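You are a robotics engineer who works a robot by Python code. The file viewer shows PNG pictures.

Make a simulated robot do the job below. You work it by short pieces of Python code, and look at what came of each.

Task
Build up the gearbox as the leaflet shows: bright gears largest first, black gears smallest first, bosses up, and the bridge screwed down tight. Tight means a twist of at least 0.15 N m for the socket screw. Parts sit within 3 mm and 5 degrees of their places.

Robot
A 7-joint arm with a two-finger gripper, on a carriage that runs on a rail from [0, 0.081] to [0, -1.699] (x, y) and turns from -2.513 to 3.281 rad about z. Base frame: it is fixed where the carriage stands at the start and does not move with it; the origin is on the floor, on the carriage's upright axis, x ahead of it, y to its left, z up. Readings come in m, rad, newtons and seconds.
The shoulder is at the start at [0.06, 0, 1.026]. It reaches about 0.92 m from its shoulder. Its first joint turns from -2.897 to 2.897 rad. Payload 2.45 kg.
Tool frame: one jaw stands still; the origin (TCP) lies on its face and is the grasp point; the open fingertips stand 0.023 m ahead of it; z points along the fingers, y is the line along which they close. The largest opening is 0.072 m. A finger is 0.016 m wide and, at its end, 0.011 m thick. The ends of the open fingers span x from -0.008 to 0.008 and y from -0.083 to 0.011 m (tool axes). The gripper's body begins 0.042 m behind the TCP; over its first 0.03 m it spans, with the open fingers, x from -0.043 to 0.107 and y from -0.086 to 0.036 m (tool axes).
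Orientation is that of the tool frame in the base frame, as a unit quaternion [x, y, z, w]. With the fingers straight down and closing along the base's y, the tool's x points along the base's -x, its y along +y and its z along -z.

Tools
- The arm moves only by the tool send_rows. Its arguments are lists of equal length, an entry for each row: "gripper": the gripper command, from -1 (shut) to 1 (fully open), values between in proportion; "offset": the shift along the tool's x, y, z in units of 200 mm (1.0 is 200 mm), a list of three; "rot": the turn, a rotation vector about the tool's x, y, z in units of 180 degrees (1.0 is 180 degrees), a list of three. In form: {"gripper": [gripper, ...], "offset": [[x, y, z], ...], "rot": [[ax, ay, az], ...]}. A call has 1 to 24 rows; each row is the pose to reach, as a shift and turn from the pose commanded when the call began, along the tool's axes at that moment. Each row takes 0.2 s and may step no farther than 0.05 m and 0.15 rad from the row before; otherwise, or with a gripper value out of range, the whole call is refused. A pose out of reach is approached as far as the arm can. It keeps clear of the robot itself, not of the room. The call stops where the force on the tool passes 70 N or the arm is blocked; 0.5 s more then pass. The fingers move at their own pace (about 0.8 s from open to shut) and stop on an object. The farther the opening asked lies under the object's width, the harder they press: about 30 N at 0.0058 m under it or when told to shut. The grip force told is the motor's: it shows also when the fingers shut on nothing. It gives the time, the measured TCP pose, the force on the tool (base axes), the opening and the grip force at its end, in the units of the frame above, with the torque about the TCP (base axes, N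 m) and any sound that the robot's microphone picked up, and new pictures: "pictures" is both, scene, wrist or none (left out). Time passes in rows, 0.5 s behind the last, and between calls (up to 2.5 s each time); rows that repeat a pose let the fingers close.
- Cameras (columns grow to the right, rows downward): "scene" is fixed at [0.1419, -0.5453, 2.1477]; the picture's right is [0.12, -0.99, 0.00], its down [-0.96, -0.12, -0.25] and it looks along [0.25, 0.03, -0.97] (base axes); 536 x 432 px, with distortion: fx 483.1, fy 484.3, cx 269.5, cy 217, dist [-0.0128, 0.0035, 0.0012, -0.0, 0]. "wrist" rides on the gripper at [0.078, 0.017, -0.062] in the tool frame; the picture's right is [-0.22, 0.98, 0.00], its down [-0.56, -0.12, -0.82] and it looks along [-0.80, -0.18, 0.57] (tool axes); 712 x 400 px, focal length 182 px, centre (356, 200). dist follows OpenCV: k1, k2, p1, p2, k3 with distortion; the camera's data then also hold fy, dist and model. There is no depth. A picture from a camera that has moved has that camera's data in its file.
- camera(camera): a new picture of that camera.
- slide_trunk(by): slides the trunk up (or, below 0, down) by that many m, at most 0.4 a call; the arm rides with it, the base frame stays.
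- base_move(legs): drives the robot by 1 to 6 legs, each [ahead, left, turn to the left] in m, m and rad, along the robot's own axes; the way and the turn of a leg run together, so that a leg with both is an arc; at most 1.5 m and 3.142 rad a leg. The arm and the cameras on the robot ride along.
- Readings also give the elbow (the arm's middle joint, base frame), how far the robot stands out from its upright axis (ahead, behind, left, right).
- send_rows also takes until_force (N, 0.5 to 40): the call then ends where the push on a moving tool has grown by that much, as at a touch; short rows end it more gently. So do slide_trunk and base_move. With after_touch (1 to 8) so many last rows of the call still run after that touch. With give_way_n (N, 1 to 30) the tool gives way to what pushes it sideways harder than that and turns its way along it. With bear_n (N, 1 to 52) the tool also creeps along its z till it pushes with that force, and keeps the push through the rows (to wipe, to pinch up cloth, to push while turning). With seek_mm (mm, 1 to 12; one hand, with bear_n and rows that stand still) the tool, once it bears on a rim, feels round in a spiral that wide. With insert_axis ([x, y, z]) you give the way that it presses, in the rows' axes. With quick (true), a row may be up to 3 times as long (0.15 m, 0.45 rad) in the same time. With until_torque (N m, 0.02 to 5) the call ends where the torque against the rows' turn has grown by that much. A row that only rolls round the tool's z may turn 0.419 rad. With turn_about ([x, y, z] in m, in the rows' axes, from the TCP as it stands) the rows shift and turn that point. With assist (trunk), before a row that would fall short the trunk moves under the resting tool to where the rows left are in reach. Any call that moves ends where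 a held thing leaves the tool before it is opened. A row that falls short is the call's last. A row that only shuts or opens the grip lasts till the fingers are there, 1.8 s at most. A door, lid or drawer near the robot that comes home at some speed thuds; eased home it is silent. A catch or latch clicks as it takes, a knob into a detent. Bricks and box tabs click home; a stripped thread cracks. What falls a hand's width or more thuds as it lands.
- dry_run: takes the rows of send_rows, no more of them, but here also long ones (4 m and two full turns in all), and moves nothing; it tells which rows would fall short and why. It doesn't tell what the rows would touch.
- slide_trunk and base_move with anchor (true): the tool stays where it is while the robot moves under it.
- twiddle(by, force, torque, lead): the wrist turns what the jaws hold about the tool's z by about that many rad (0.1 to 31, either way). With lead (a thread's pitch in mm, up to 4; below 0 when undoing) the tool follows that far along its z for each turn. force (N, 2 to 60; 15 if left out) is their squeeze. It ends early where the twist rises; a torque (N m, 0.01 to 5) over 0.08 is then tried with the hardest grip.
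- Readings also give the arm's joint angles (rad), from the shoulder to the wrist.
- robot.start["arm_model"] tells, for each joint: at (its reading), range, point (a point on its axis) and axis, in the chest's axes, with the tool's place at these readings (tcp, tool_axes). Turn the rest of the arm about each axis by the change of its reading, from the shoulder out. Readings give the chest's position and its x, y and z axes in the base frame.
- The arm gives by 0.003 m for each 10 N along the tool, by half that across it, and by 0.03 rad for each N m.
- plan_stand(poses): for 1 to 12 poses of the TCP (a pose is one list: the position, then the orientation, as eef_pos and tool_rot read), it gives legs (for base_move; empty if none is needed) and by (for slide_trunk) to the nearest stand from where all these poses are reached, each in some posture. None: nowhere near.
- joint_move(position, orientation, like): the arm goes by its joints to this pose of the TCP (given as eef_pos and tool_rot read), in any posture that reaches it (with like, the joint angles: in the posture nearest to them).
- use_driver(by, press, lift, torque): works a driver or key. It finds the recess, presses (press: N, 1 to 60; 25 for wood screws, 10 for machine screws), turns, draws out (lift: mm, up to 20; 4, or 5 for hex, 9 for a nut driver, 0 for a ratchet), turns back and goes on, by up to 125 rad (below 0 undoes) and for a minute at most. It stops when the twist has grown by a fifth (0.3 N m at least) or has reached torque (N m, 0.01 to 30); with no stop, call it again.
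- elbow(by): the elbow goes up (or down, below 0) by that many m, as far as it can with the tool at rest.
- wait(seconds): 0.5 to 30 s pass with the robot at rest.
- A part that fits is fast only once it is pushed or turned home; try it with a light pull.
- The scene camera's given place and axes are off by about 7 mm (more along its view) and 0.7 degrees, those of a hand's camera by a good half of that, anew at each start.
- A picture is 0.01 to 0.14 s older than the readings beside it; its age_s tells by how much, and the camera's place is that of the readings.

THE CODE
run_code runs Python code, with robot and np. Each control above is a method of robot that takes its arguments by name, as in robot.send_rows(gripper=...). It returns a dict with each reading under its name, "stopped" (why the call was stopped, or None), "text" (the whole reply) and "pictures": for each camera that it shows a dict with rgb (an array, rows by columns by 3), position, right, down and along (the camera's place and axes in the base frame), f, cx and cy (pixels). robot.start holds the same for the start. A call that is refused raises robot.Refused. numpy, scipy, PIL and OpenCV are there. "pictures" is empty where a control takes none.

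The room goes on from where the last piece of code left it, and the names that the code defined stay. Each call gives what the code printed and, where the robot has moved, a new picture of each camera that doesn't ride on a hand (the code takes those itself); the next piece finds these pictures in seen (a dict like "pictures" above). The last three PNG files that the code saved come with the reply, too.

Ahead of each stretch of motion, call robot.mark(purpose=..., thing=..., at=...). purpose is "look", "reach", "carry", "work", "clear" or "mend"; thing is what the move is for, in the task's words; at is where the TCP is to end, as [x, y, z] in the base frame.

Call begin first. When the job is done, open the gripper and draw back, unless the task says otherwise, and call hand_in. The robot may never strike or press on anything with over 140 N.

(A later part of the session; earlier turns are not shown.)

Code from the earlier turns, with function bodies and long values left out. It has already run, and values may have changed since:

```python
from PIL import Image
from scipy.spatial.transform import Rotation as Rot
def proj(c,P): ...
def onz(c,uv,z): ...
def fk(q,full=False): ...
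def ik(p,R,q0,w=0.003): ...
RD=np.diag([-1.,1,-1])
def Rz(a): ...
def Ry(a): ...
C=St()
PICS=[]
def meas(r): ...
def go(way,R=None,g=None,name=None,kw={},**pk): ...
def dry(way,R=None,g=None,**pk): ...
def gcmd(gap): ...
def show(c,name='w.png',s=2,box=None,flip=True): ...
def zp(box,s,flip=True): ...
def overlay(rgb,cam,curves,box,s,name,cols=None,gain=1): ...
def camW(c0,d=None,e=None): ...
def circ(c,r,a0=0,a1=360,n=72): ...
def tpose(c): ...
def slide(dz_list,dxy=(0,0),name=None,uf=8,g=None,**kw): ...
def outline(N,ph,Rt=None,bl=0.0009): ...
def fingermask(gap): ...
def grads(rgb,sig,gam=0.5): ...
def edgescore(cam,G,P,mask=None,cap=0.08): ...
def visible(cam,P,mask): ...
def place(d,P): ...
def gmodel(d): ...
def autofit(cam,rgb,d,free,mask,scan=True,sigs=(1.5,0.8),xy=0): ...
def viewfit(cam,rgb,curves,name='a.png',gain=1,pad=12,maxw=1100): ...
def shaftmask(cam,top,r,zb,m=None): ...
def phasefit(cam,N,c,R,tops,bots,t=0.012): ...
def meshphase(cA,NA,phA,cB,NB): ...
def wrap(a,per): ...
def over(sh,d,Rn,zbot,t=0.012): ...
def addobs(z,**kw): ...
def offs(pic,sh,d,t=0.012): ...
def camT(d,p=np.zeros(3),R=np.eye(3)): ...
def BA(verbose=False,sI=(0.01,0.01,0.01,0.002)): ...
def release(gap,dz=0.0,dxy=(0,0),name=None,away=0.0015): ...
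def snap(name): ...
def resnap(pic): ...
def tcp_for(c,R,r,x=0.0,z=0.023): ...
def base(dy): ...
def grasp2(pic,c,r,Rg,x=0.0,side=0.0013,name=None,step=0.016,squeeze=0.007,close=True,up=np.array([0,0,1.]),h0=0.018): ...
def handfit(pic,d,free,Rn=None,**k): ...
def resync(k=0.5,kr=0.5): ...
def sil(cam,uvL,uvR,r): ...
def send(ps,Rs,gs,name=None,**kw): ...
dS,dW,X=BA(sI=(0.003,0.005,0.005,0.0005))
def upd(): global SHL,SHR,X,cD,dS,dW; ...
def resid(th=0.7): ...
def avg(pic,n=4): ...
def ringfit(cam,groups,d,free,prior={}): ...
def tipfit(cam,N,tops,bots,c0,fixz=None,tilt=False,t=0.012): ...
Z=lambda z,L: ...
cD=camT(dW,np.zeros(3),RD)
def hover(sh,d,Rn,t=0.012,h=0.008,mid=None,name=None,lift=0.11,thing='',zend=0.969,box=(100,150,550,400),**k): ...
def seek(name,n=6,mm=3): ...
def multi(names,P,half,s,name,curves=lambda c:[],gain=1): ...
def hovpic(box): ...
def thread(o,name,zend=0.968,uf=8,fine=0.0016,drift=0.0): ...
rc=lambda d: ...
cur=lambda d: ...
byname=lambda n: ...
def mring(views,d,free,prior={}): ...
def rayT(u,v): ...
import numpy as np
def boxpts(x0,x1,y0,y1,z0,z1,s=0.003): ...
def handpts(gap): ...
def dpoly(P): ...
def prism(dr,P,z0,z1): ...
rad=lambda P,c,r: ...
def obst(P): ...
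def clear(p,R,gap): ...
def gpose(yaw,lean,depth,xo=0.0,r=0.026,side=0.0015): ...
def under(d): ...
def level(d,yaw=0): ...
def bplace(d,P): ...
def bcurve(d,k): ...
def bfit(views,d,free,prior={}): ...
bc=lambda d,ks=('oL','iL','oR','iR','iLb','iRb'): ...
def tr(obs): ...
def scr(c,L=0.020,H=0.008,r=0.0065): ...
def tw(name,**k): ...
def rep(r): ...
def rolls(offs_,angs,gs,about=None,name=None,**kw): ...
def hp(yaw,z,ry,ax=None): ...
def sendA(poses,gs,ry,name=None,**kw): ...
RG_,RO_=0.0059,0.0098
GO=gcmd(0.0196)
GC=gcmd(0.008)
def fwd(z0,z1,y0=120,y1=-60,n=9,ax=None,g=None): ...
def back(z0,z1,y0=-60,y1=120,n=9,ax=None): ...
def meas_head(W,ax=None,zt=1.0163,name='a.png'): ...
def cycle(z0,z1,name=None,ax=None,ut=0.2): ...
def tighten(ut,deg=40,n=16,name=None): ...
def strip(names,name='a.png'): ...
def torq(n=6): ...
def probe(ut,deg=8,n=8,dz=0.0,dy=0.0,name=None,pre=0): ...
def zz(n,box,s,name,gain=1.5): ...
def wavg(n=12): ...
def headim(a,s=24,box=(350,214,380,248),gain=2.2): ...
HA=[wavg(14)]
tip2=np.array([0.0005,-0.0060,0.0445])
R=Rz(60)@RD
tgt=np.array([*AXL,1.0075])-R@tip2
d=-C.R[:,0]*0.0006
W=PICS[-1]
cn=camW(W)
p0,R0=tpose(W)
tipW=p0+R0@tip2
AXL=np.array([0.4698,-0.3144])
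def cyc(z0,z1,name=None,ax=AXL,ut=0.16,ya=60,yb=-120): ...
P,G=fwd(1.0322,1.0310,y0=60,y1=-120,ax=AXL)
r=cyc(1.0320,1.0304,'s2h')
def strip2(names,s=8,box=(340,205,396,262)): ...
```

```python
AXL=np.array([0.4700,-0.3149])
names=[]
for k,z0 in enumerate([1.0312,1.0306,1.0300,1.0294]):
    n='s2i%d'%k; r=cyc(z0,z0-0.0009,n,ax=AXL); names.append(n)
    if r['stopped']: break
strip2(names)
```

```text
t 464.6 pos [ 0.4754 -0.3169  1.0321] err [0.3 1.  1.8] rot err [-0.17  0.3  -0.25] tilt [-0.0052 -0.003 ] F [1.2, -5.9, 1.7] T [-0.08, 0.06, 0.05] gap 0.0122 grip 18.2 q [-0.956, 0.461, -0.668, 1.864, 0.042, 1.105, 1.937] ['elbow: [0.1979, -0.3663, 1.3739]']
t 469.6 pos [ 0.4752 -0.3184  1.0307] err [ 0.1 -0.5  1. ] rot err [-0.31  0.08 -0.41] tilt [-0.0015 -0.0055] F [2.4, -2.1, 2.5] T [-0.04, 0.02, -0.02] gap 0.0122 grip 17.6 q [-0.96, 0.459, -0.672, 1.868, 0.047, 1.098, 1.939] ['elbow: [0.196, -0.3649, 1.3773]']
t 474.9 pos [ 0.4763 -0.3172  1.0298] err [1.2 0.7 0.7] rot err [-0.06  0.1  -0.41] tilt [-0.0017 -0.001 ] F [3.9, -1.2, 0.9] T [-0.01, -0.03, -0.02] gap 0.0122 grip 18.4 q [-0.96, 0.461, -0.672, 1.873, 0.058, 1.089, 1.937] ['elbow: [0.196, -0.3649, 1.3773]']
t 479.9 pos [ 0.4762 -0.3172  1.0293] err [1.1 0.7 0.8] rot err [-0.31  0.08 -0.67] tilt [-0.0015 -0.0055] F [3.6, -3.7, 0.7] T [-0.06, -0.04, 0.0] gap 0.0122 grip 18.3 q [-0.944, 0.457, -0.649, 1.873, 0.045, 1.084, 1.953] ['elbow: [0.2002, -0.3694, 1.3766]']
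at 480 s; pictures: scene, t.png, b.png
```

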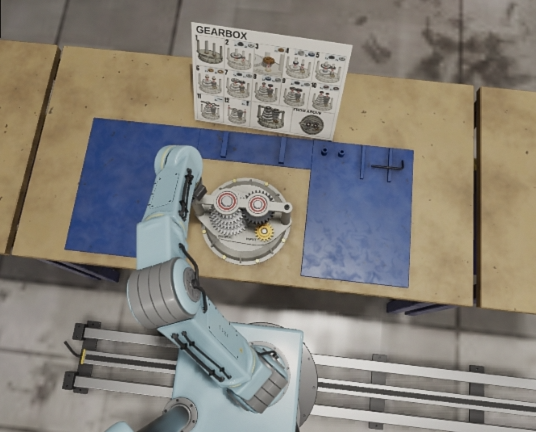

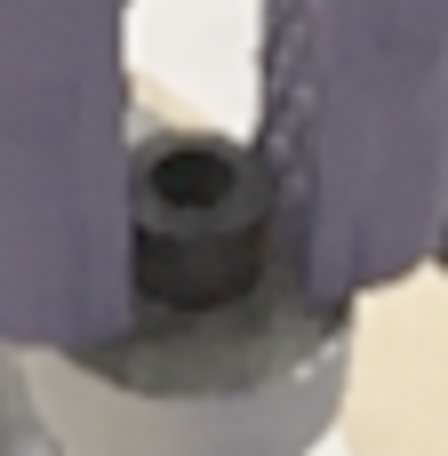

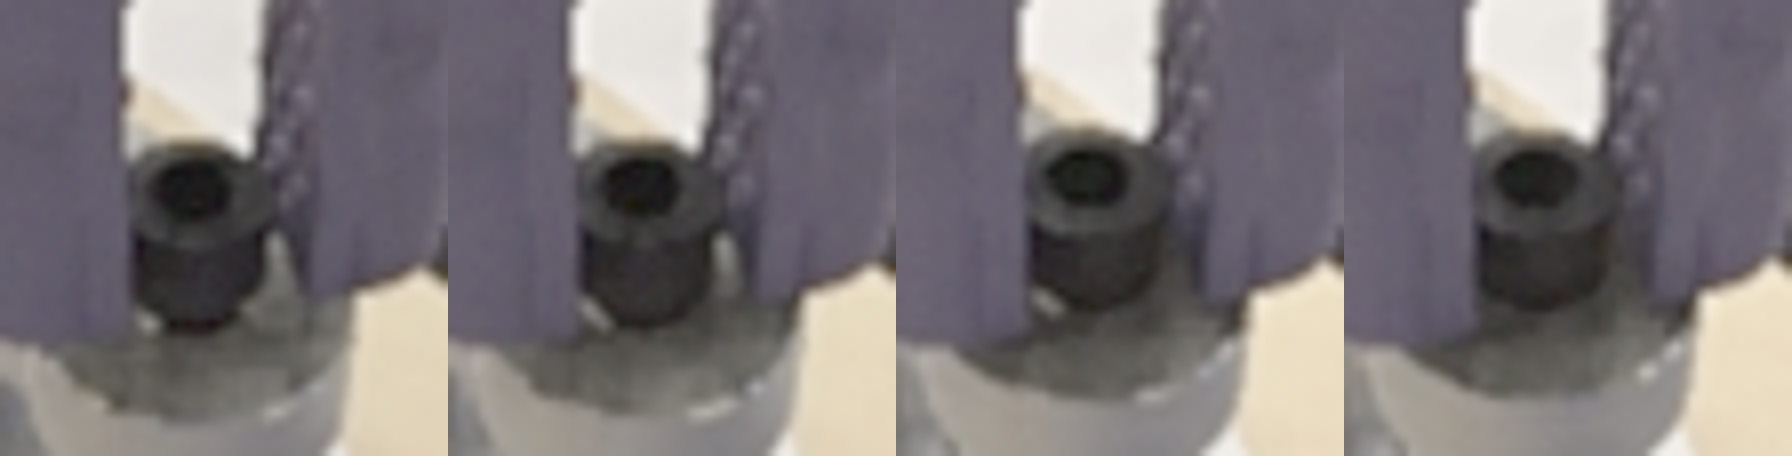

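```python
AXL=np.array([0.4704,-0.3150])
names=[]
for k,z0 in enumerate([1.0288,1.0283,1.0280,1.0279]):
    n='s2j%d'%k; r=cyc(z0,max(z0-0.0008,1.0273),n,ax=AXL,ut=0.14); names.append(n)
    mp,mR=meas(r); Tz=(np.array(r['torque'])+np.cross(mR[:,1]*RG_,r['contact_force']))[2]; print('Tz',Tz)
    if r['stopped'] or Tz>0.09: break
strip2(names)
```

```text
t 484.9 pos [ 0.4755 -0.3167  1.0294] err [-0.   1.3  1.4] rot err [-0.26 -0.02 -0.25] tilt [ 0.0003 -0.0045] F [3.5, -0.4, 1.1] T [-0.03, 0.03, 0.01] gap 0.0122 grip 17.8 q [-0.951, 0.457, -0.658, 1.874, 0.049, 1.084, 1.946] ['elbow: [0.1981, -0.3673, 1.3773]']
Tz 0.018365614755656207
t 490.0 pos [ 0.475  -0.3175  1.0281] err [-0.5  0.5  0.6] rot err [-0.11  0.2  -0.16] tilt [-0.0035 -0.002 ] F [-0.8, -4.1, -0.4] T [-0.09, -0.02, 0.06] gap 0.0122 grip 18.0 q [-0.934, 0.456, -0.637, 1.874, 0.037, 1.08, 1.955] ['elbow: [0.198, -0.3722, 1.3763]']
Tz 0.03671267062658514
t 495.0 pos [ 0.4756 -0.3171  1.0287] err [0.1 0.9 1.4] rot err [-0.51 -0.03 -0.1 ] tilt [ 0.0005 -0.0089] F [2.1, -0.4, 0.1] T [0.0, -0.04, -0.01] gap 0.0116 grip 16.6 q [-0.929, 0.452, -0.623, 1.873, 0.028, 1.075, 1.967] ['elbow: [0.1992, -0.372, 1.3793]']
Tz -0.005828759290754441
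t 501.9 pos [ 0.4754 -0.3181  1.0291] err [-0.1 -0.1  1.8] rot err [-0.47  0.13 -0.25] tilt [-0.0022 -0.0082] F [3.7, 0.5, -0.6] T [-0.01, -0.11, 0.03] gap 0.0122 grip 19.0 q [-0.93, 0.452, -0.63, 1.873, 0.031, 1.08, 1.962] ['elbow: [0.2007, -0.3692, 1.3754]']
Tz 0.04354683108418333
at 502 s; pictures: scene, t.png, b.png
```

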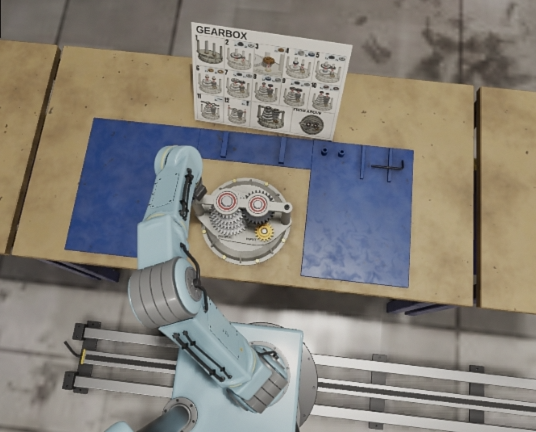

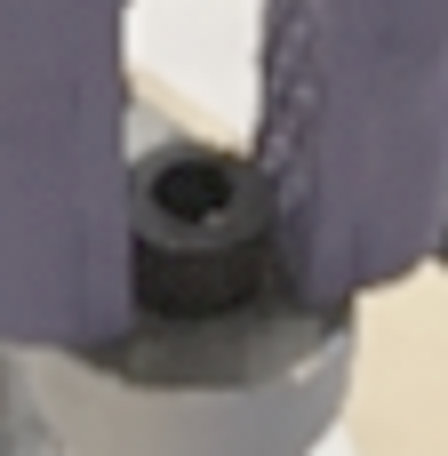

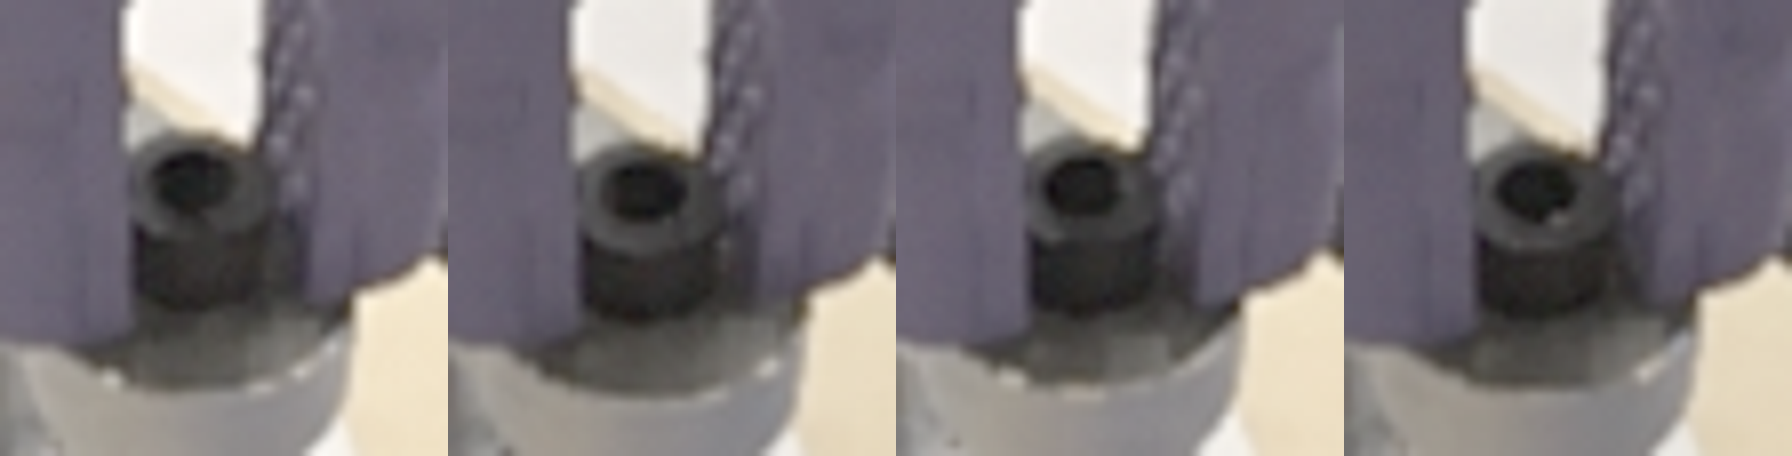

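```python
W=byname('s2j3'); avg(W,10)
overlay(W['rgb'],cD,[],(340,210,396,262),16,'a.png',gain=2.3)
# predicted pixel distances (8x) from the socket's middle to the head's lower edge and to the bridge rim
for gap in (0,0.0005,0.001,0.002,0.003):
    zb=-0.0255; 
    uv=np.array([711,399])-proj(cD,[[0,-0.006,zb+gap+0.007],[-0.0065,-0.006,zb+gap],[-0.0135,-0.006,zb]])
    print(gap,np.round((uv[1:,1]-uv[0,1])*8))
W1_=byname('sc23'); W1_['rgb']=HA[-1].astype(np.uint8)
overlay(W1_['rgb'],cD,[],(340,210,396,262),16,'b.png',gain=2.3)
```

```text
0 [123. 195.]
0.0005 [123. 200.]
0.001 [123. 205.]
0.002 [124. 214.]
0.003 [125. 223.]
at 502 s; pictures: a.png, b.png
```

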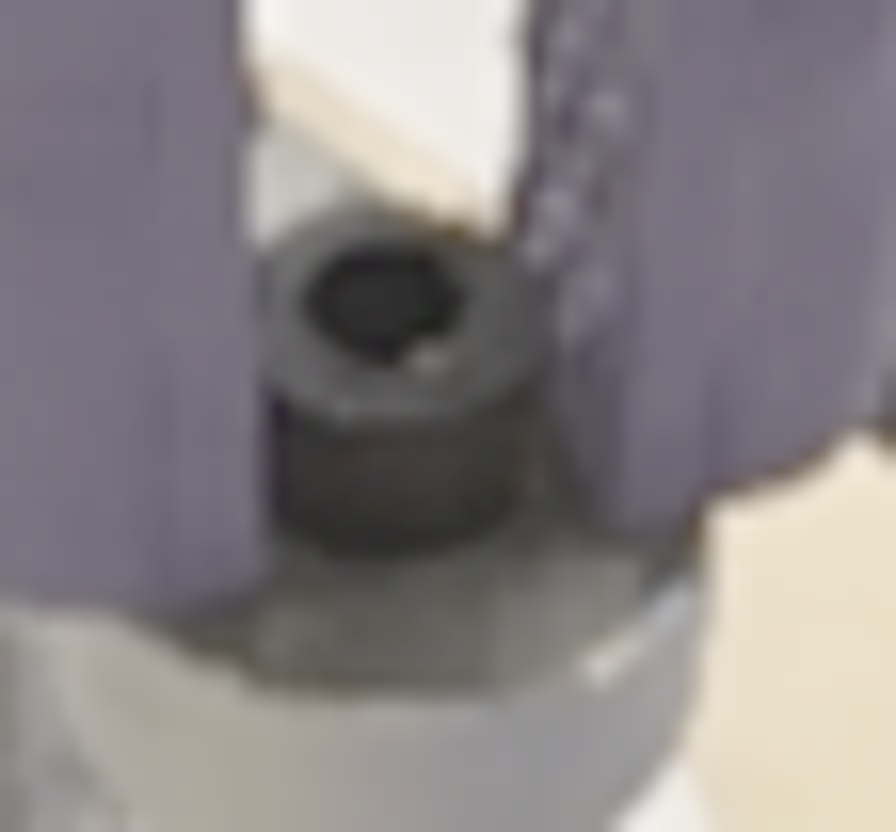

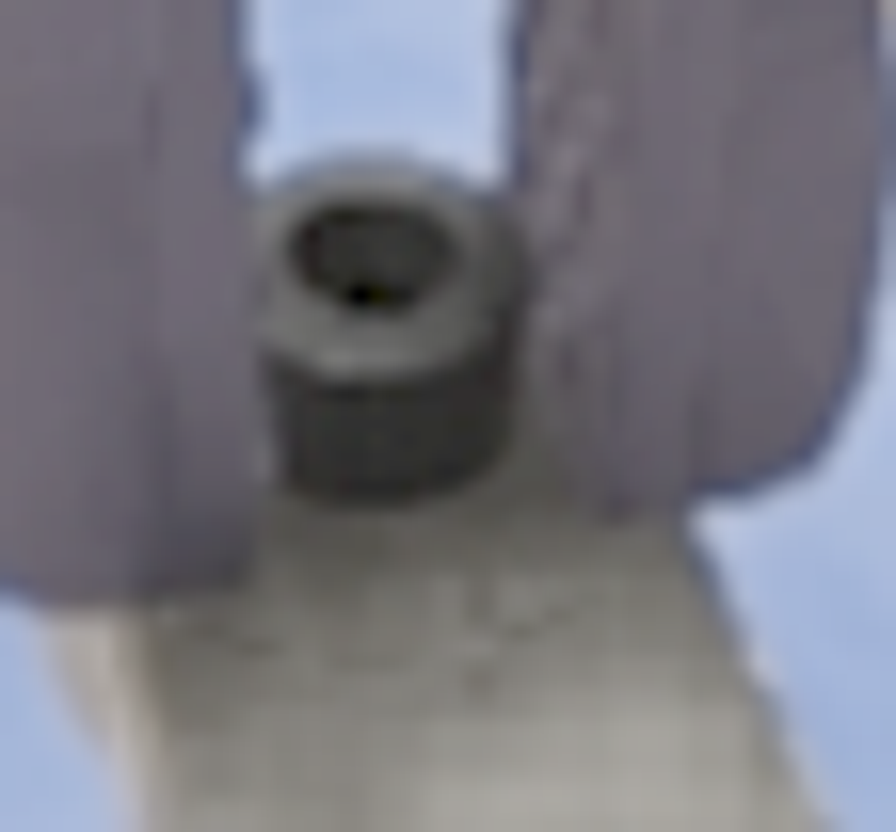

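```python
r=cyc(1.0278,1.0273,'s2k',ax=AXL,ut=0.14)
mp,mR=meas(r); print('Tz',(np.array(r['torque'])+np.cross(mR[:,1]*RG_,r['contact_force']))[2])
W=PICS[-1]; avg(W,10)
overlay(W['rgb'],cD,[],(340,210,396,262),16,'a.png',gain=2.3)
print(r['text'])
```

```text
t 507.6 pos [ 0.4768 -0.3175  1.028 ] err [1.3 0.5 0.7] rot err [0.08 0.31 0.1 ] tilt [-0.0055  0.0015] F [2.1, 0.1, -0.3] T [-0.04, -0.05, 0.06] gap 0.0122 grip 18.2 q [-0.916, 0.45, -0.613, 1.871, 0.028, 1.08, 1.962] ['elbow: [0.2031, -0.3698, 1.3789]']
Tz 0.0666875561183458
time_s: 507.6
eef_pos: [0.4768, -0.3175, 1.028]
tool_rot: [0.866, 0.501, -0.002, -0.002]
contact_force: [2.1, 0.1, -0.3]
torque: [-0.04, -0.05, 0.06]
finger_gap: 0.0122
grip_force: 18.2
joint angles: [-0.916, 0.45, -0.613, 1.871, 0.028, 1.08, 1.962]
elbow: [0.2031, -0.3698, 1.3789]
joints allow a turn about the tool's z of: [2.793, -5.934]
trunk travel left (down, up): [-0.509, 0.081]
robot x, y, heading: [-0.0001, -0.5235, 0.004]
stands out: [0.559, 0.228, 0.814, 1.387]
chest position: [-0.0004, -0.5232, 1.0258]
chest axes: [[1.0, 0.0048, -0.0002], [-0.0048, 1.0, 0.0], [0.0002, 0.0, 1.0]]
at 508 s; pictures: scene, a.png
```

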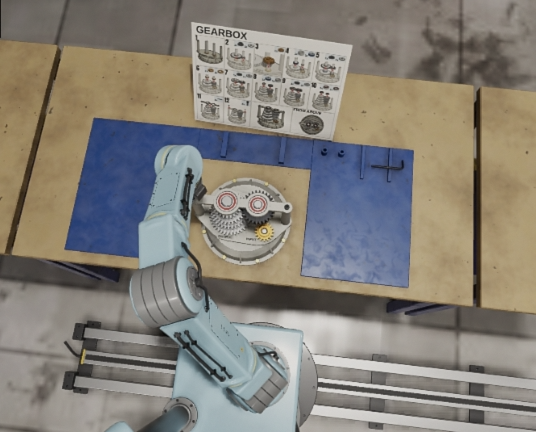

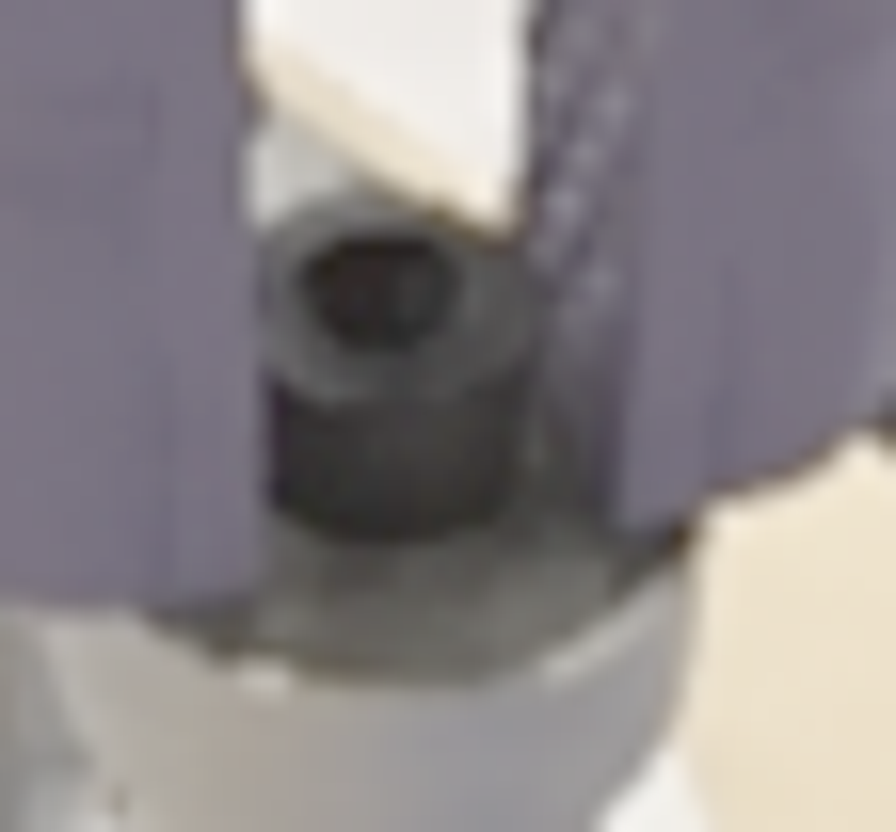

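```python
W=byname('s2a'); cn=camW(W)
overlay(W['rgb'],cn,[np.array([[0.6689,-0.785,0.8389],[0.6722,-0.8769,0.8369],[0.7004,-0.876,0.827]])],(470,195,590,255),13,'a.png',gain=1.8)
W=byname('s2c'); cn=camW(W)
overlay(W['rgb'],cn,[],(470,180,600,245),12,'b.png',gain=1.8)
```

```text
at 508 s; pictures: a.png, b.png
```

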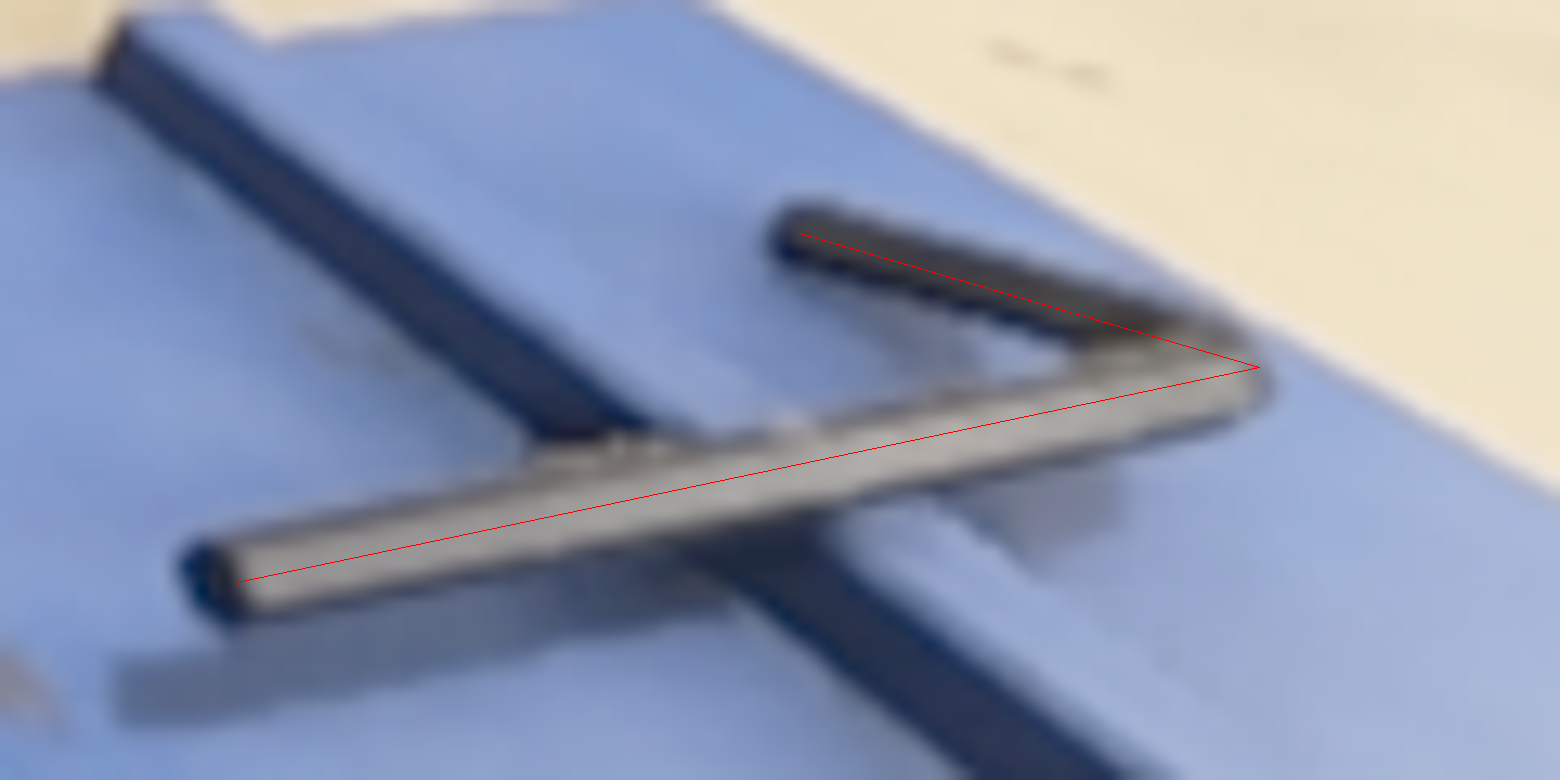

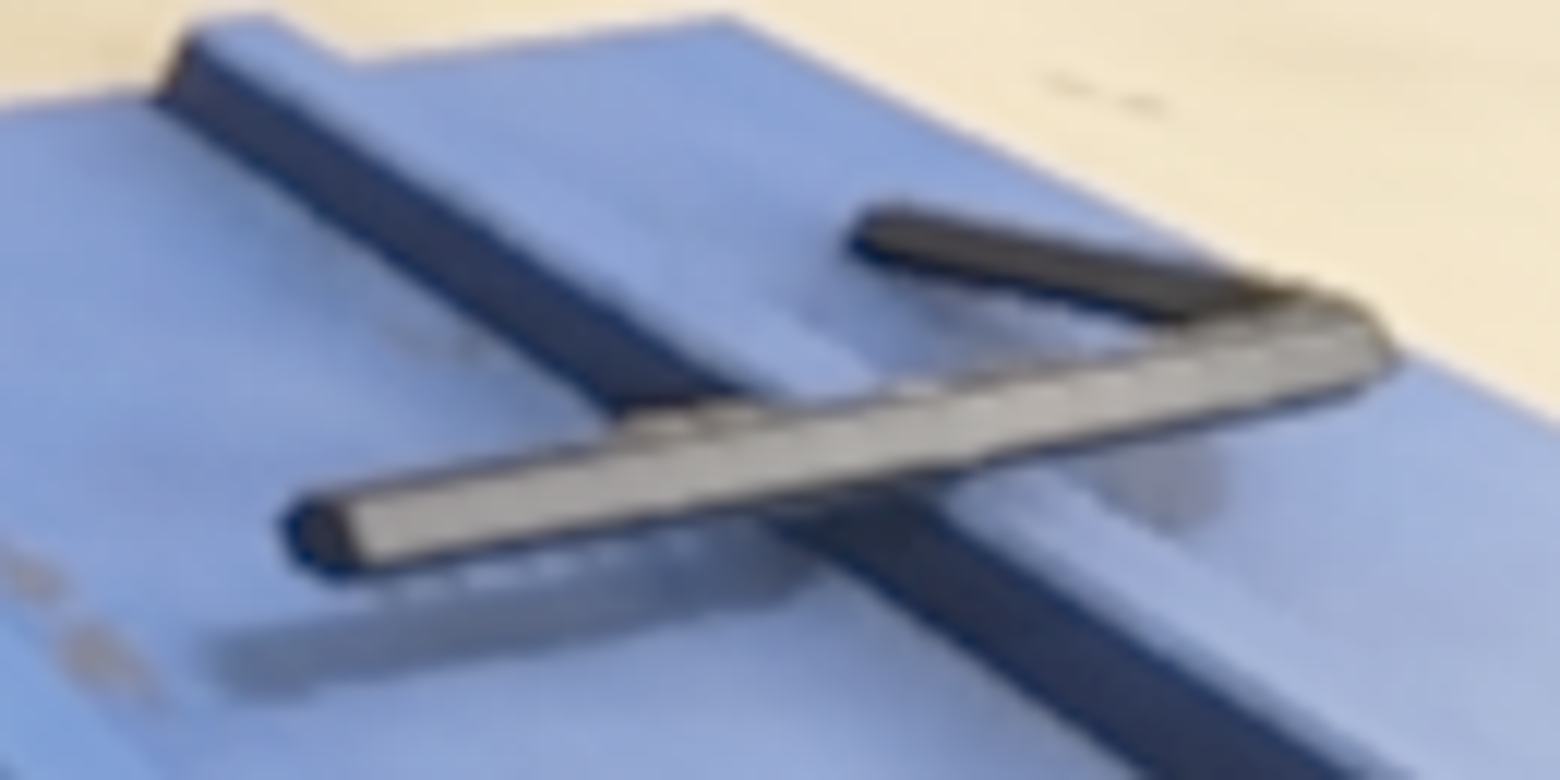

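```python
ims=[]
for n,box in [('s2a',(300,200,400,265)),('s2b',(290,180,400,250)),('sc1',(355,200,455,265))]:
    Pn=byname(n); overlay(Pn['rgb'],camW(Pn),[],box,12,n+'.png',gain=1.7)
```

```text
at 508 s; pictures: s2a.png, s2b.png, sc1.png
```

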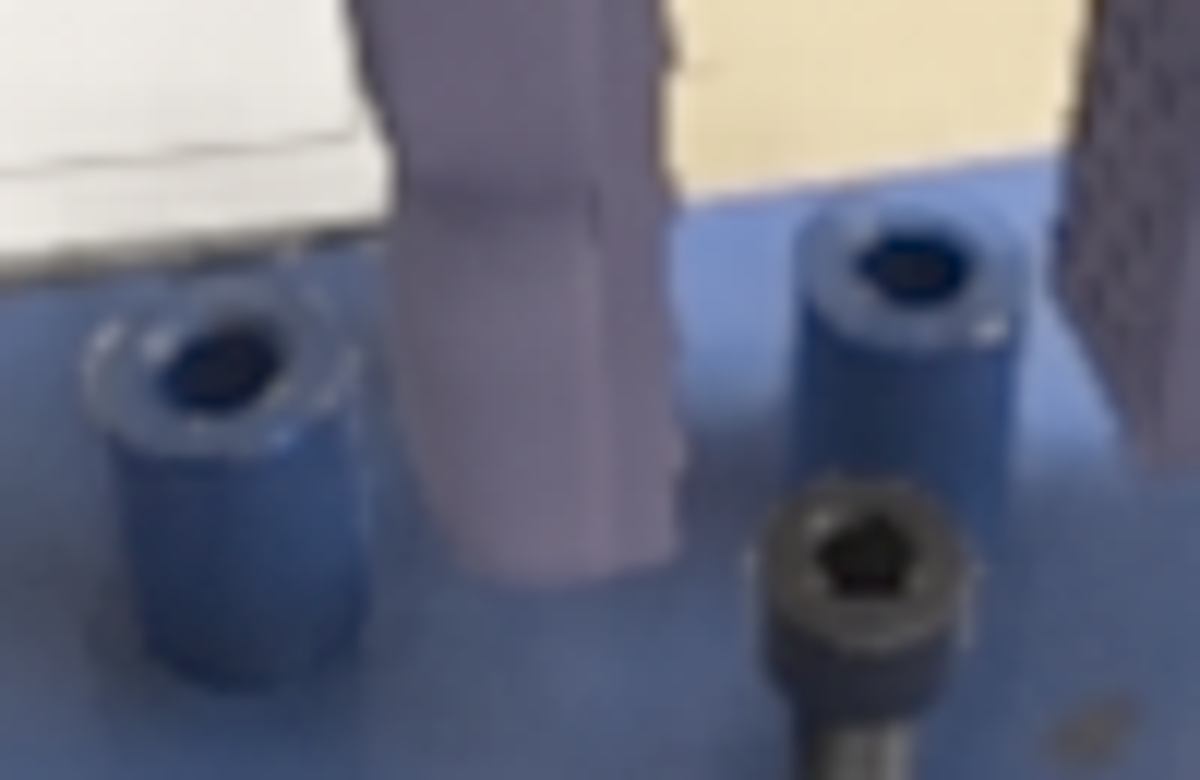

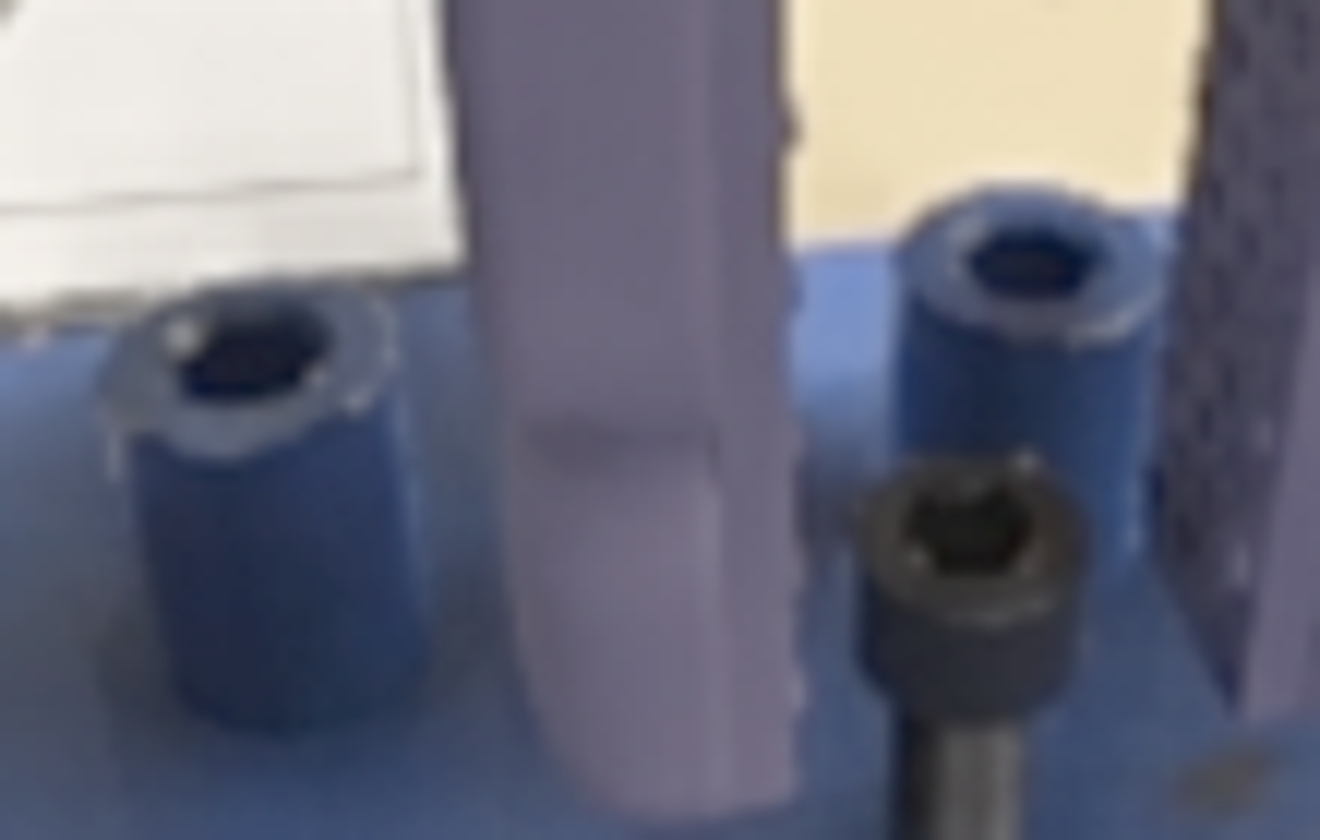

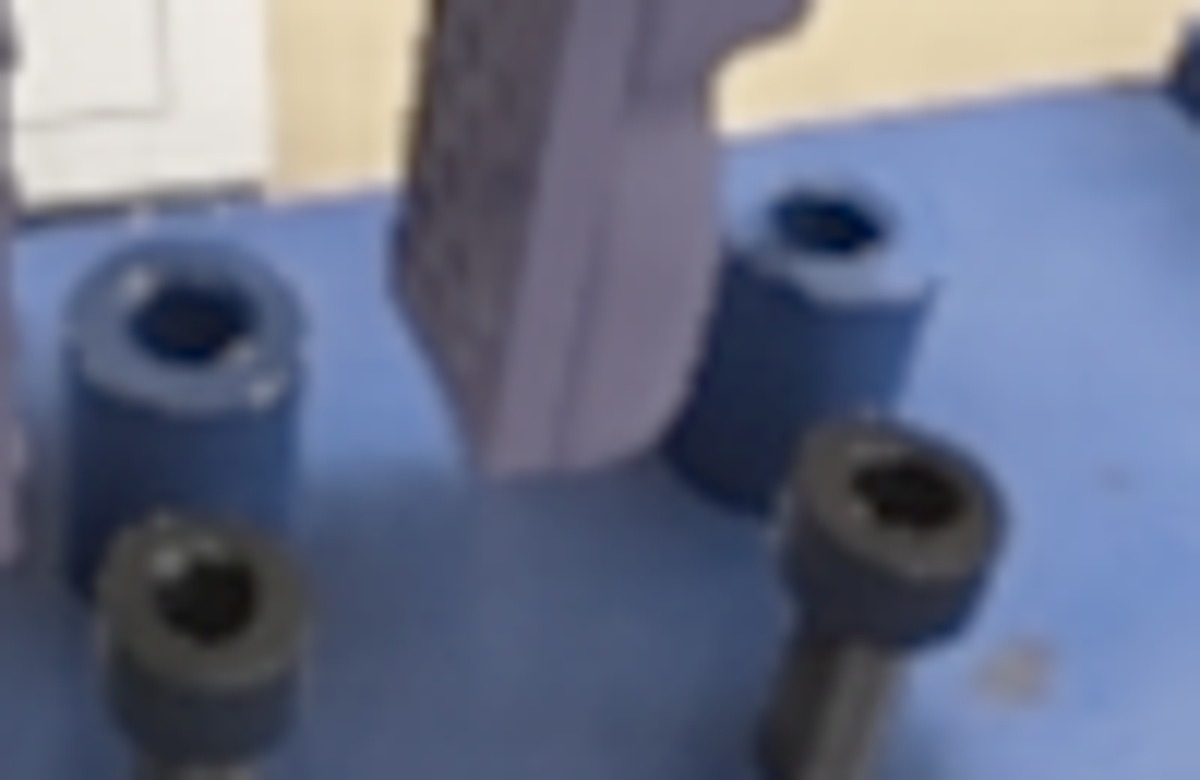

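```python
za=zp((300,200,400,265),12); zb_=zp((290,180,400,250),12); zc=zp((355,200,455,265),12)
ca,cb,cc=[camW(byname(n)) for n in ('s2a','s2b','sc1')]
H2,e=tr([(ca,za(915,268)),(cb,zb_(1031,262)),(cc,zc(828,225))]); print(H2,e)
H1,e=tr([(ca,za(222,368)),(cb,zb_(252,360)),(cc,zc(188,322))]); print(H1,e)
print('screw2',tr([(ca,za(866,560)),(cb,zb_(969,535)),(cc,zc(906,495))]))
overlay(cb['rgb'],cb,[circ(H2,0.0042),circ(H2,0.008),circ([*H2[:2],0.8255],0.008),circ(H1,0.0042),circ(H1,0.008),circ([*H1[:2],0.8255],0.008)],(290,180,400,250),12,'a.png',gain=1.7)
zk=zp((470,195,590,255),13); zk2=zp((470,180,600,245),12); cc2=camW(byname('s2c'))
print('tip',tr([(ca,zk(213,584)),(cc2,zk2(320,535))]))
print('short end',tr([(ca,zk(790,236)),(cc2,zk2(870,236))]))
print('rail top near edge',onz(ca,[zk(128,22),zk(640,415),zk(830,530),zk(1130,775)],0.8335))
print('rail bottom near edge',onz(ca,[zk(95,85),zk(520,425),zk(740,595),zk(960,775)],0.8255))
print('rail top far edge',onz(ca,[zk(215,10),zk(960,510)],0.8335))
```

```text
[ 0.6995 -0.6941  0.8488] [array([ 0.1, -0.4]), array([ 0.2, -1.1]), array([-0.3,  1.3])]
[ 0.6997 -0.6443  0.8488] [array([ 0.1, -0.4]), array([ 0.3, -1.1]), array([-0.2,  1.3])]
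screw2 (array([ 0.6702, -0.6815,  0.854 ]), [array([ 0.3, -0.4]), array([-0.1, -1.2]), array([-0.1,  1.4])])
tip (array([ 0.668 , -0.7816,  0.8404]), [array([-0.1, -0. ]), array([0.1, 0. ])])
short end (array([ 0.7004, -0.8751,  0.8268]), [array([-0., -0.]), array([0., 0.])])
rail top near edge [[ 0.7324 -0.8344  0.8335]
 [ 0.6802 -0.8329  0.8335]
 [ 0.668  -0.8353  0.8335]
 [ 0.6471 -0.8333  0.8335]]
rail bottom near edge [[ 0.7334 -0.8353  0.8255]
 [ 0.6872 -0.8344  0.8255]
 [ 0.6693 -0.8345  0.8255]
 [ 0.6533 -0.8338  0.8255]]
rail top far edge [[ 0.7324 -0.8437  0.8335]
 [ 0.6676 -0.8461  0.8335]]
at 508 s; pictures: a.png
```

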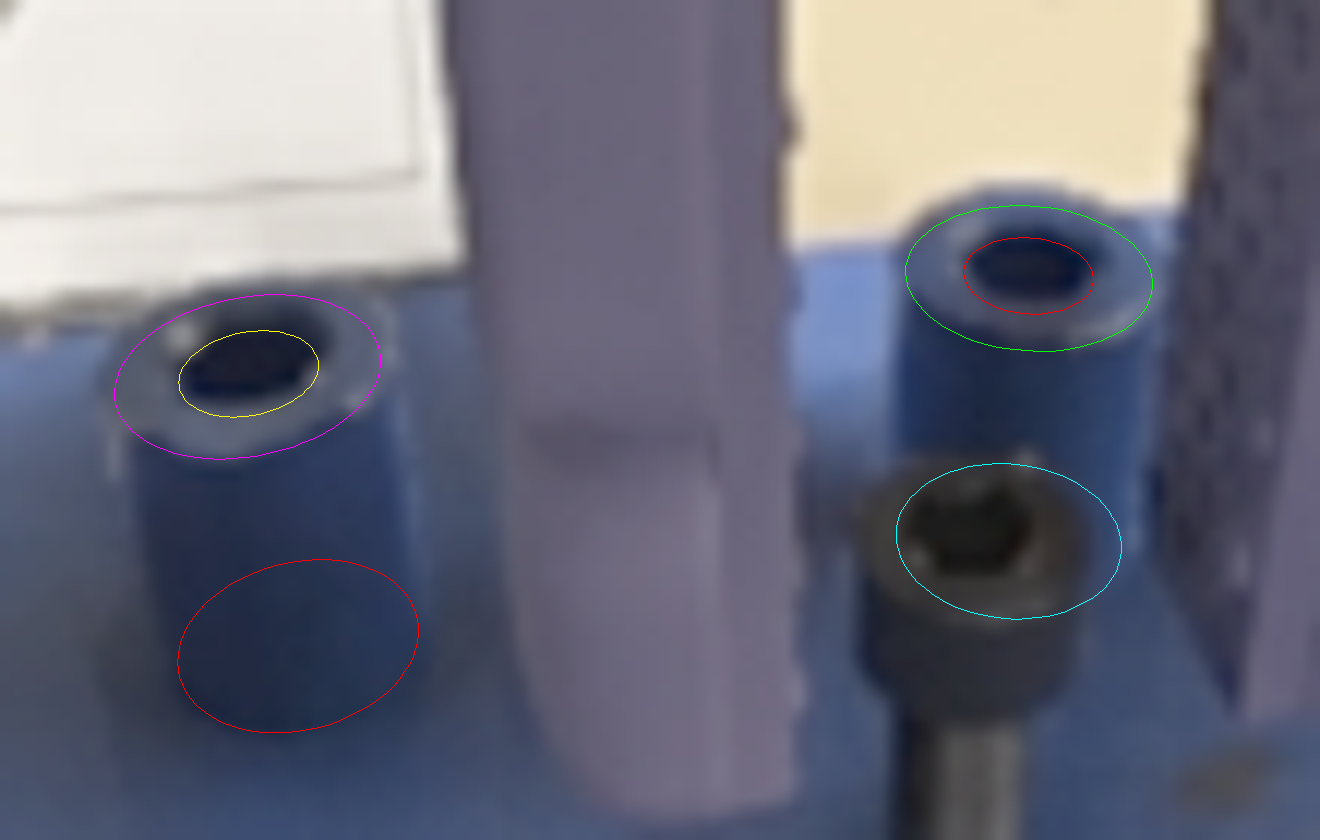

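```python
KB=np.array([0.6722,-0.8769,0.8369]); KT=np.array([0.6683,-0.7822,0.8392]); KS=np.array([0.7004,-0.8755,0.8275])
def unit(v): v=np.array(v,float); return v/np.linalg.norm(v)
def keypose(KB,KT,s=0.024,phi=7,th=45,d=0.0045,ry=0.003):
    a=unit(KT-KB); n=np.array([np.cos(np.radians(phi)),0,np.sin(np.radians(phi))]); n=unit(n-a*(n@a)); dn=np.cross(a,n)
    c,sn=np.cos(np.radians(th)),np.sin(np.radians(th))
    R=np.c_[sn*a-c*dn,n,c*a+sn*dn]; G=KB+a*s
    return G-R@np.array([0,-ry,0.023-d]),R
pK,RK=keypose(KB,KT,ry=0.0045); print(pK,RK,np.linalg.det(RK))
H=handpts(0.013)
for k,Q in H.items():
    Pw=pK+Q@RK.T; print(k,'min z over mat',round((Pw[:,2].min()-0.8255)*1e3,1), 'rail',round(np.min(np.maximum(np.maximum(Pw[:,2]-0.8335,Pw[:,1]+0.8345),-0.8445-Pw[:,1]))*1e3,1))
aT=np.array([np.sin(np.pi/4),0,np.cos(np.pi/4)]); gT=np.array([0,-0.003,0.0185]); tipT=gT+aT*0.071
poses_=[(pK,RK)]
for psi in (-60,-45,-30):
    R=Rz(psi)@Ry(-45)@RD; p=np.array([H2[0],H2[1],0.827])-R@tipT; poses_.append((p,R)); print(psi,R@aT,p)
    for k,Q in H.items():
        Pw=p+Q@R.T; print('  ',k,round((Pw[:,2].min()-0.8255)*1e3,1),'holder1',round(prism(rad(Pw,H1[:2],0.0085),Pw,0.8,0.849).min()*1e3,1),'xmax',Pw[:,0].max().round(3))
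poses_+= [(np.array([0.6995,-0.691,0.911]),RD),(np.array([0.47,-0.548,1.10]),RD),(np.array([0.47,-0.312,1.10]),RD)]
for yc in (-0.70,-0.74,-0.78):
    q=np.array(C.last['joint angles']); print(yc)
    for p,R in poses_:
        q,e=ik(p-np.array([0,yc,1.026]),R,q); print('  ',np.round(q,2),round(e,4),'elbow',np.round(fk(q,True)[2][3]+[0,yc,1.026],3))
print(robot.plan_stand(poses=[list(p)+list(Rot.from_matrix(R).as_quat()) for p,R in poses_])['text'])
cT0=camT(dW,np.zeros(3),np.eye(3)); print(np.array([711,399])-proj(cT0,[tipT,tipT+aT*0.01,tipT+aT*0.02]))
```

```text
[ 0.6746 -0.8662  0.8507] [[-0.1152  0.9917  0.0571]
 [ 0.6857  0.0379  0.7269]
 [ 0.7187  0.1229 -0.6844]] 1.0000000000000002
fix min z over mat 3.7 rail 3.4
mov min z over mat 0.8 rail 2.7
body min z over mat 12.5 rail 46.3
cam min z over mat 69.5 rail 61.5
wrist min z over mat 36.4 rail 71.3
-60 [ 0. -0. -1.] [ 0.6955 -0.6812  0.9111]
   fix 63.7 holder1 52.3 xmax 0.716
   mov 63.7 holder1 60.4 xmax 0.695
   body 97.6 holder1 74.7 xmax 0.727
   cam 39.6 holder1 58.8 xmax 0.703
   wrist 99.7 holder1 93.8 xmax 0.72
-45 [ 0. -0. -1.] [ 0.6923 -0.6827  0.9111]
   fix 63.7 holder1 50.4 xmax 0.716
   mov 63.7 holder1 62.1 xmax 0.699
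   body 97.6 holder1 76.0 xmax 0.718
   cam 39.6 holder1 64.4 xmax 0.684
   wrist 99.7 holder1 99.0 xmax 0.702
-30 [ 0. -0. -1.] [ 0.6896 -0.6849  0.9111]
   fix 63.7 holder1 49.1 xmax 0.714
   mov 63.7 holder1 63.5 xmax 0.702
   body 97.6 holder1 79.1 xmax 0.708
   cam 39.6 holder1 71.8 xmax 0.667
   wrist 99.7 holder1 105.9 xmax 0.687
-0.7
   [0.49 1.2  0.08 1.02 0.21 1.61 0.24] 0.0001 elbow [ 0.407 -0.883  1.139]
   [-0.78  1.17 -1.03  1.51  0.13  0.63  0.96] 0.0001 elbow [ 0.354 -0.456  1.168]
   [-0.74  1.04 -0.9   1.66  0.13  0.29  0.87] 0.0 elbow [ 0.348 -0.478  1.21 ]
   [-0.63  0.92 -0.72  1.77  0.05  0.    0.78] 0.0 elbow [ 0.35  -0.522  1.25 ]
   [-0.12  0.94 -0.21  1.23 -0.12  1.17 -0.43] 0.0001 elbow [ 0.407 -0.666  1.237]
   [-0.45  0.25 -0.12  1.84 -0.31  1.23 -0.02] 0.0001 elbow [ 0.186 -0.644  1.41 ]
   [-0.8   0.55 -0.07  1.35 -0.38  1.47  0.3 ] 0.0 elbow [ 0.233 -0.525  1.351]
-0.74
   [0.45 1.15 0.09 1.13 0.28 1.5  0.27] 0.0001 elbow [ 0.41  -0.904  1.156]
   [-0.83  1.18 -1.03  1.47  0.07  0.71  1.02] 0.0001 elbow [ 0.343 -0.48   1.163]
   [-0.81  1.06 -0.92  1.62  0.08  0.37  0.93] 0.0 elbow [ 0.335 -0.497  1.202]
   [-0.72  0.94 -0.76  1.74  0.02  0.07  0.85] 0.0 elbow [ 0.337 -0.533  1.241]
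   [-0.19  0.94 -0.22  1.22 -0.11  1.18 -0.38] 0.0001 elbow [ 0.406 -0.683  1.235]
   [-0.55  0.29 -0.14  1.79 -0.3   1.26  0.04] 0.0 elbow [ 0.191 -0.665  1.405]
   [-0.87  0.63 -0.11  1.21 -0.39  1.55  0.3 ] 0.0001 elbow [ 0.238 -0.536  1.331]
-0.78
   [0.4  1.12 0.1  1.22 0.35 1.41 0.31] 0.0001 elbow [ 0.413 -0.924  1.17 ]
   [-0.87  1.19 -1.02  1.41  0.01  0.8   1.07] 0.0001 elbow [ 0.334 -0.508  1.158]
   [-0.86  1.09 -0.92  1.57  0.02  0.45  1.  ] 0.0 elbow [ 0.324 -0.519  1.195]
   [-0.8   0.97 -0.79  1.7  -0.02  0.14  0.92] 0.0 elbow [ 0.325 -0.549  1.232]
   [-0.25  0.95 -0.23  1.19 -0.11  1.2  -0.32] 0.0001 elbow [ 0.404 -0.701  1.23 ]
   [-0.64  0.33 -0.17  1.73 -0.3   1.28  0.1 ] 0.0 elbow [ 0.197 -0.685  1.398]
   [-0.92  0.72 -0.15  1.04 -0.4   1.65  0.3 ] 0.0001 elbow [ 0.244 -0.547  1.305]
legs: [[-0.0012, -0.15, 0.0]]
by: 0.0
[[378.2531 356.355 ]
 [381.342  376.3333]
 [384.5281 396.9411]]
at 508 s; pictures: scene
```

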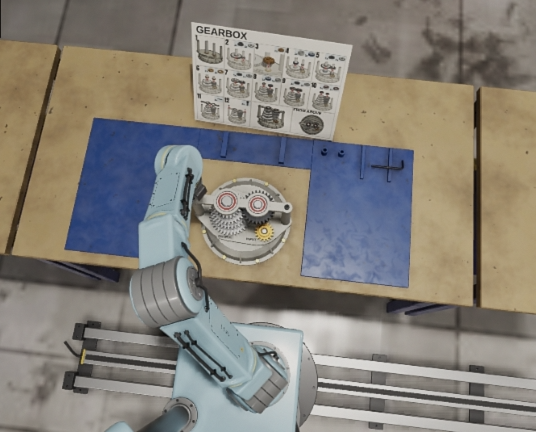

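```python
robot.mark(purpose='clear',thing='second socket screw',at=[0.50,-0.36,1.10])
P=[hp(-120,1.0275,RG_+0.0012,AXL),hp(-120,1.028,RO_,AXL),hp(-120,1.037,RO_+0.0005,AXL)]
ps=[p for p,R in P]+[np.array([0.481,-0.322,1.058]),np.array([0.490,-0.335,1.083]),np.array([0.503,-0.355,1.098]),np.array([0.508,-0.363,1.10])]
Rs=[R for p,R in P]+[Rz(y)@RD for y in (-117,-111,-105,-102)]
r=send(ps,Rs,[GO,GO,GO]+[gcmd(0.018)]*4)
robot.mark(purpose='reach',thing='hex key',at=list(np.round(pK,4)))
r0=r
r=robot.base_move(legs=[[0,-0.18,0]]); print(r['text'])
```

```text
None stop None pos [ 0.5079 -0.3636  1.1003] err mm [-0.1 -0.6  0.3] rot err deg [ 0.02  0.16 -0.02] F [0.1, 0.2, -0.7] T [0.01, 0.02, 0.03] gap 0.0178 grip 0.1 q [-0.764, 0.379, -0.569, 1.712, -0.145, 1.319, 1.545] []
time_s: 511.3
eef_pos: [0.506, -0.5455, 1.0997]
tool_rot: [0.777, 0.629, -0.001, -0.001]
contact_force: [-0.2, 0.2, -0.6]
torque: [-0.03, 0.02, 0.02]
finger_gap: 0.0178
grip_force: 0.0
joint angles: [-0.764, 0.379, -0.569, 1.712, -0.145, 1.319, 1.546]
elbow: [0.2052, -0.5942, 1.391]
trunk travel left (down, up): [-0.509, 0.081]
robot x, y, heading: [-0.0007, -0.7053, 0.003]
stands out: [0.565, 0.228, 0.997, 1.204]
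chest position: [-0.0006, -0.7063, 1.0255]
chest axes: [[1.0, 0.0049, -0.0001], [-0.0049, 1.0, 0.0002], [0.0001, -0.0001, 1.0]]
at 511 s; pictures: scene
```

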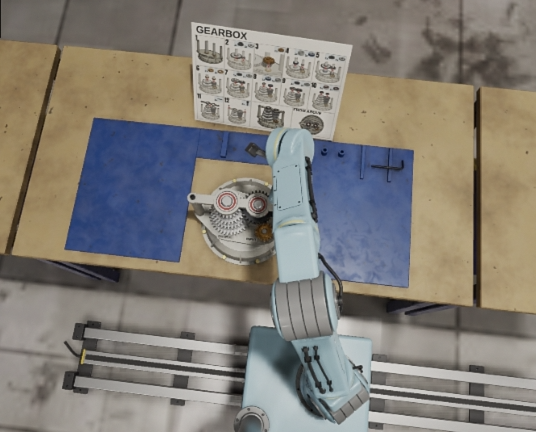

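```python
C.last=r; mp,mR=meas(r); m0,R0=meas(r0)
C.p=C.p+(mp-m0); C.R=Rz(-0.05)@C.R
hv=pK+[0.0025,0,0.026]
way=[[0.60,-0.72,1.06],[0.672,-0.858,0.95],hv]
dry(way,RK,gcmd(0.016),step=0.04,rnd=0.06,rspan=(0,0.85))
r=go(way,RK,gcmd(0.016),'k1',step=0.04,rnd=0.06,rspan=(0,0.85)); print(r['elbow'])
W=PICS[-1]; avg(W,6); cn=camW(W)
railc=lambda y,z:np.array([[0.63,y,z],[0.73,y,z]])
overlay(W['rgb'],cn,[np.array([KT,KB,KS]),railc(-0.8345,0.8335),railc(-0.8445,0.8335)],(310,190,440,370),6,'a.png',gain=1.6)
show(W,'w.png',2)
```

```text
13 every row is in reach
k1 stop None pos [ 0.6767 -0.8679  0.8783] err mm [-0.4 -1.7  1.6] rot err deg [ 0.24  0.02 -0.16] F [0.0, -0.8, 1.0] T [0.0, 0.0, -0.02] gap 0.016 grip 0.0 q [0.401, 1.155, -0.124, 1.028, 0.332, 1.733, 0.145] []
[0.4126, -0.8586, 1.1548]
at 514 s; pictures: scene, a.png, w.png
```

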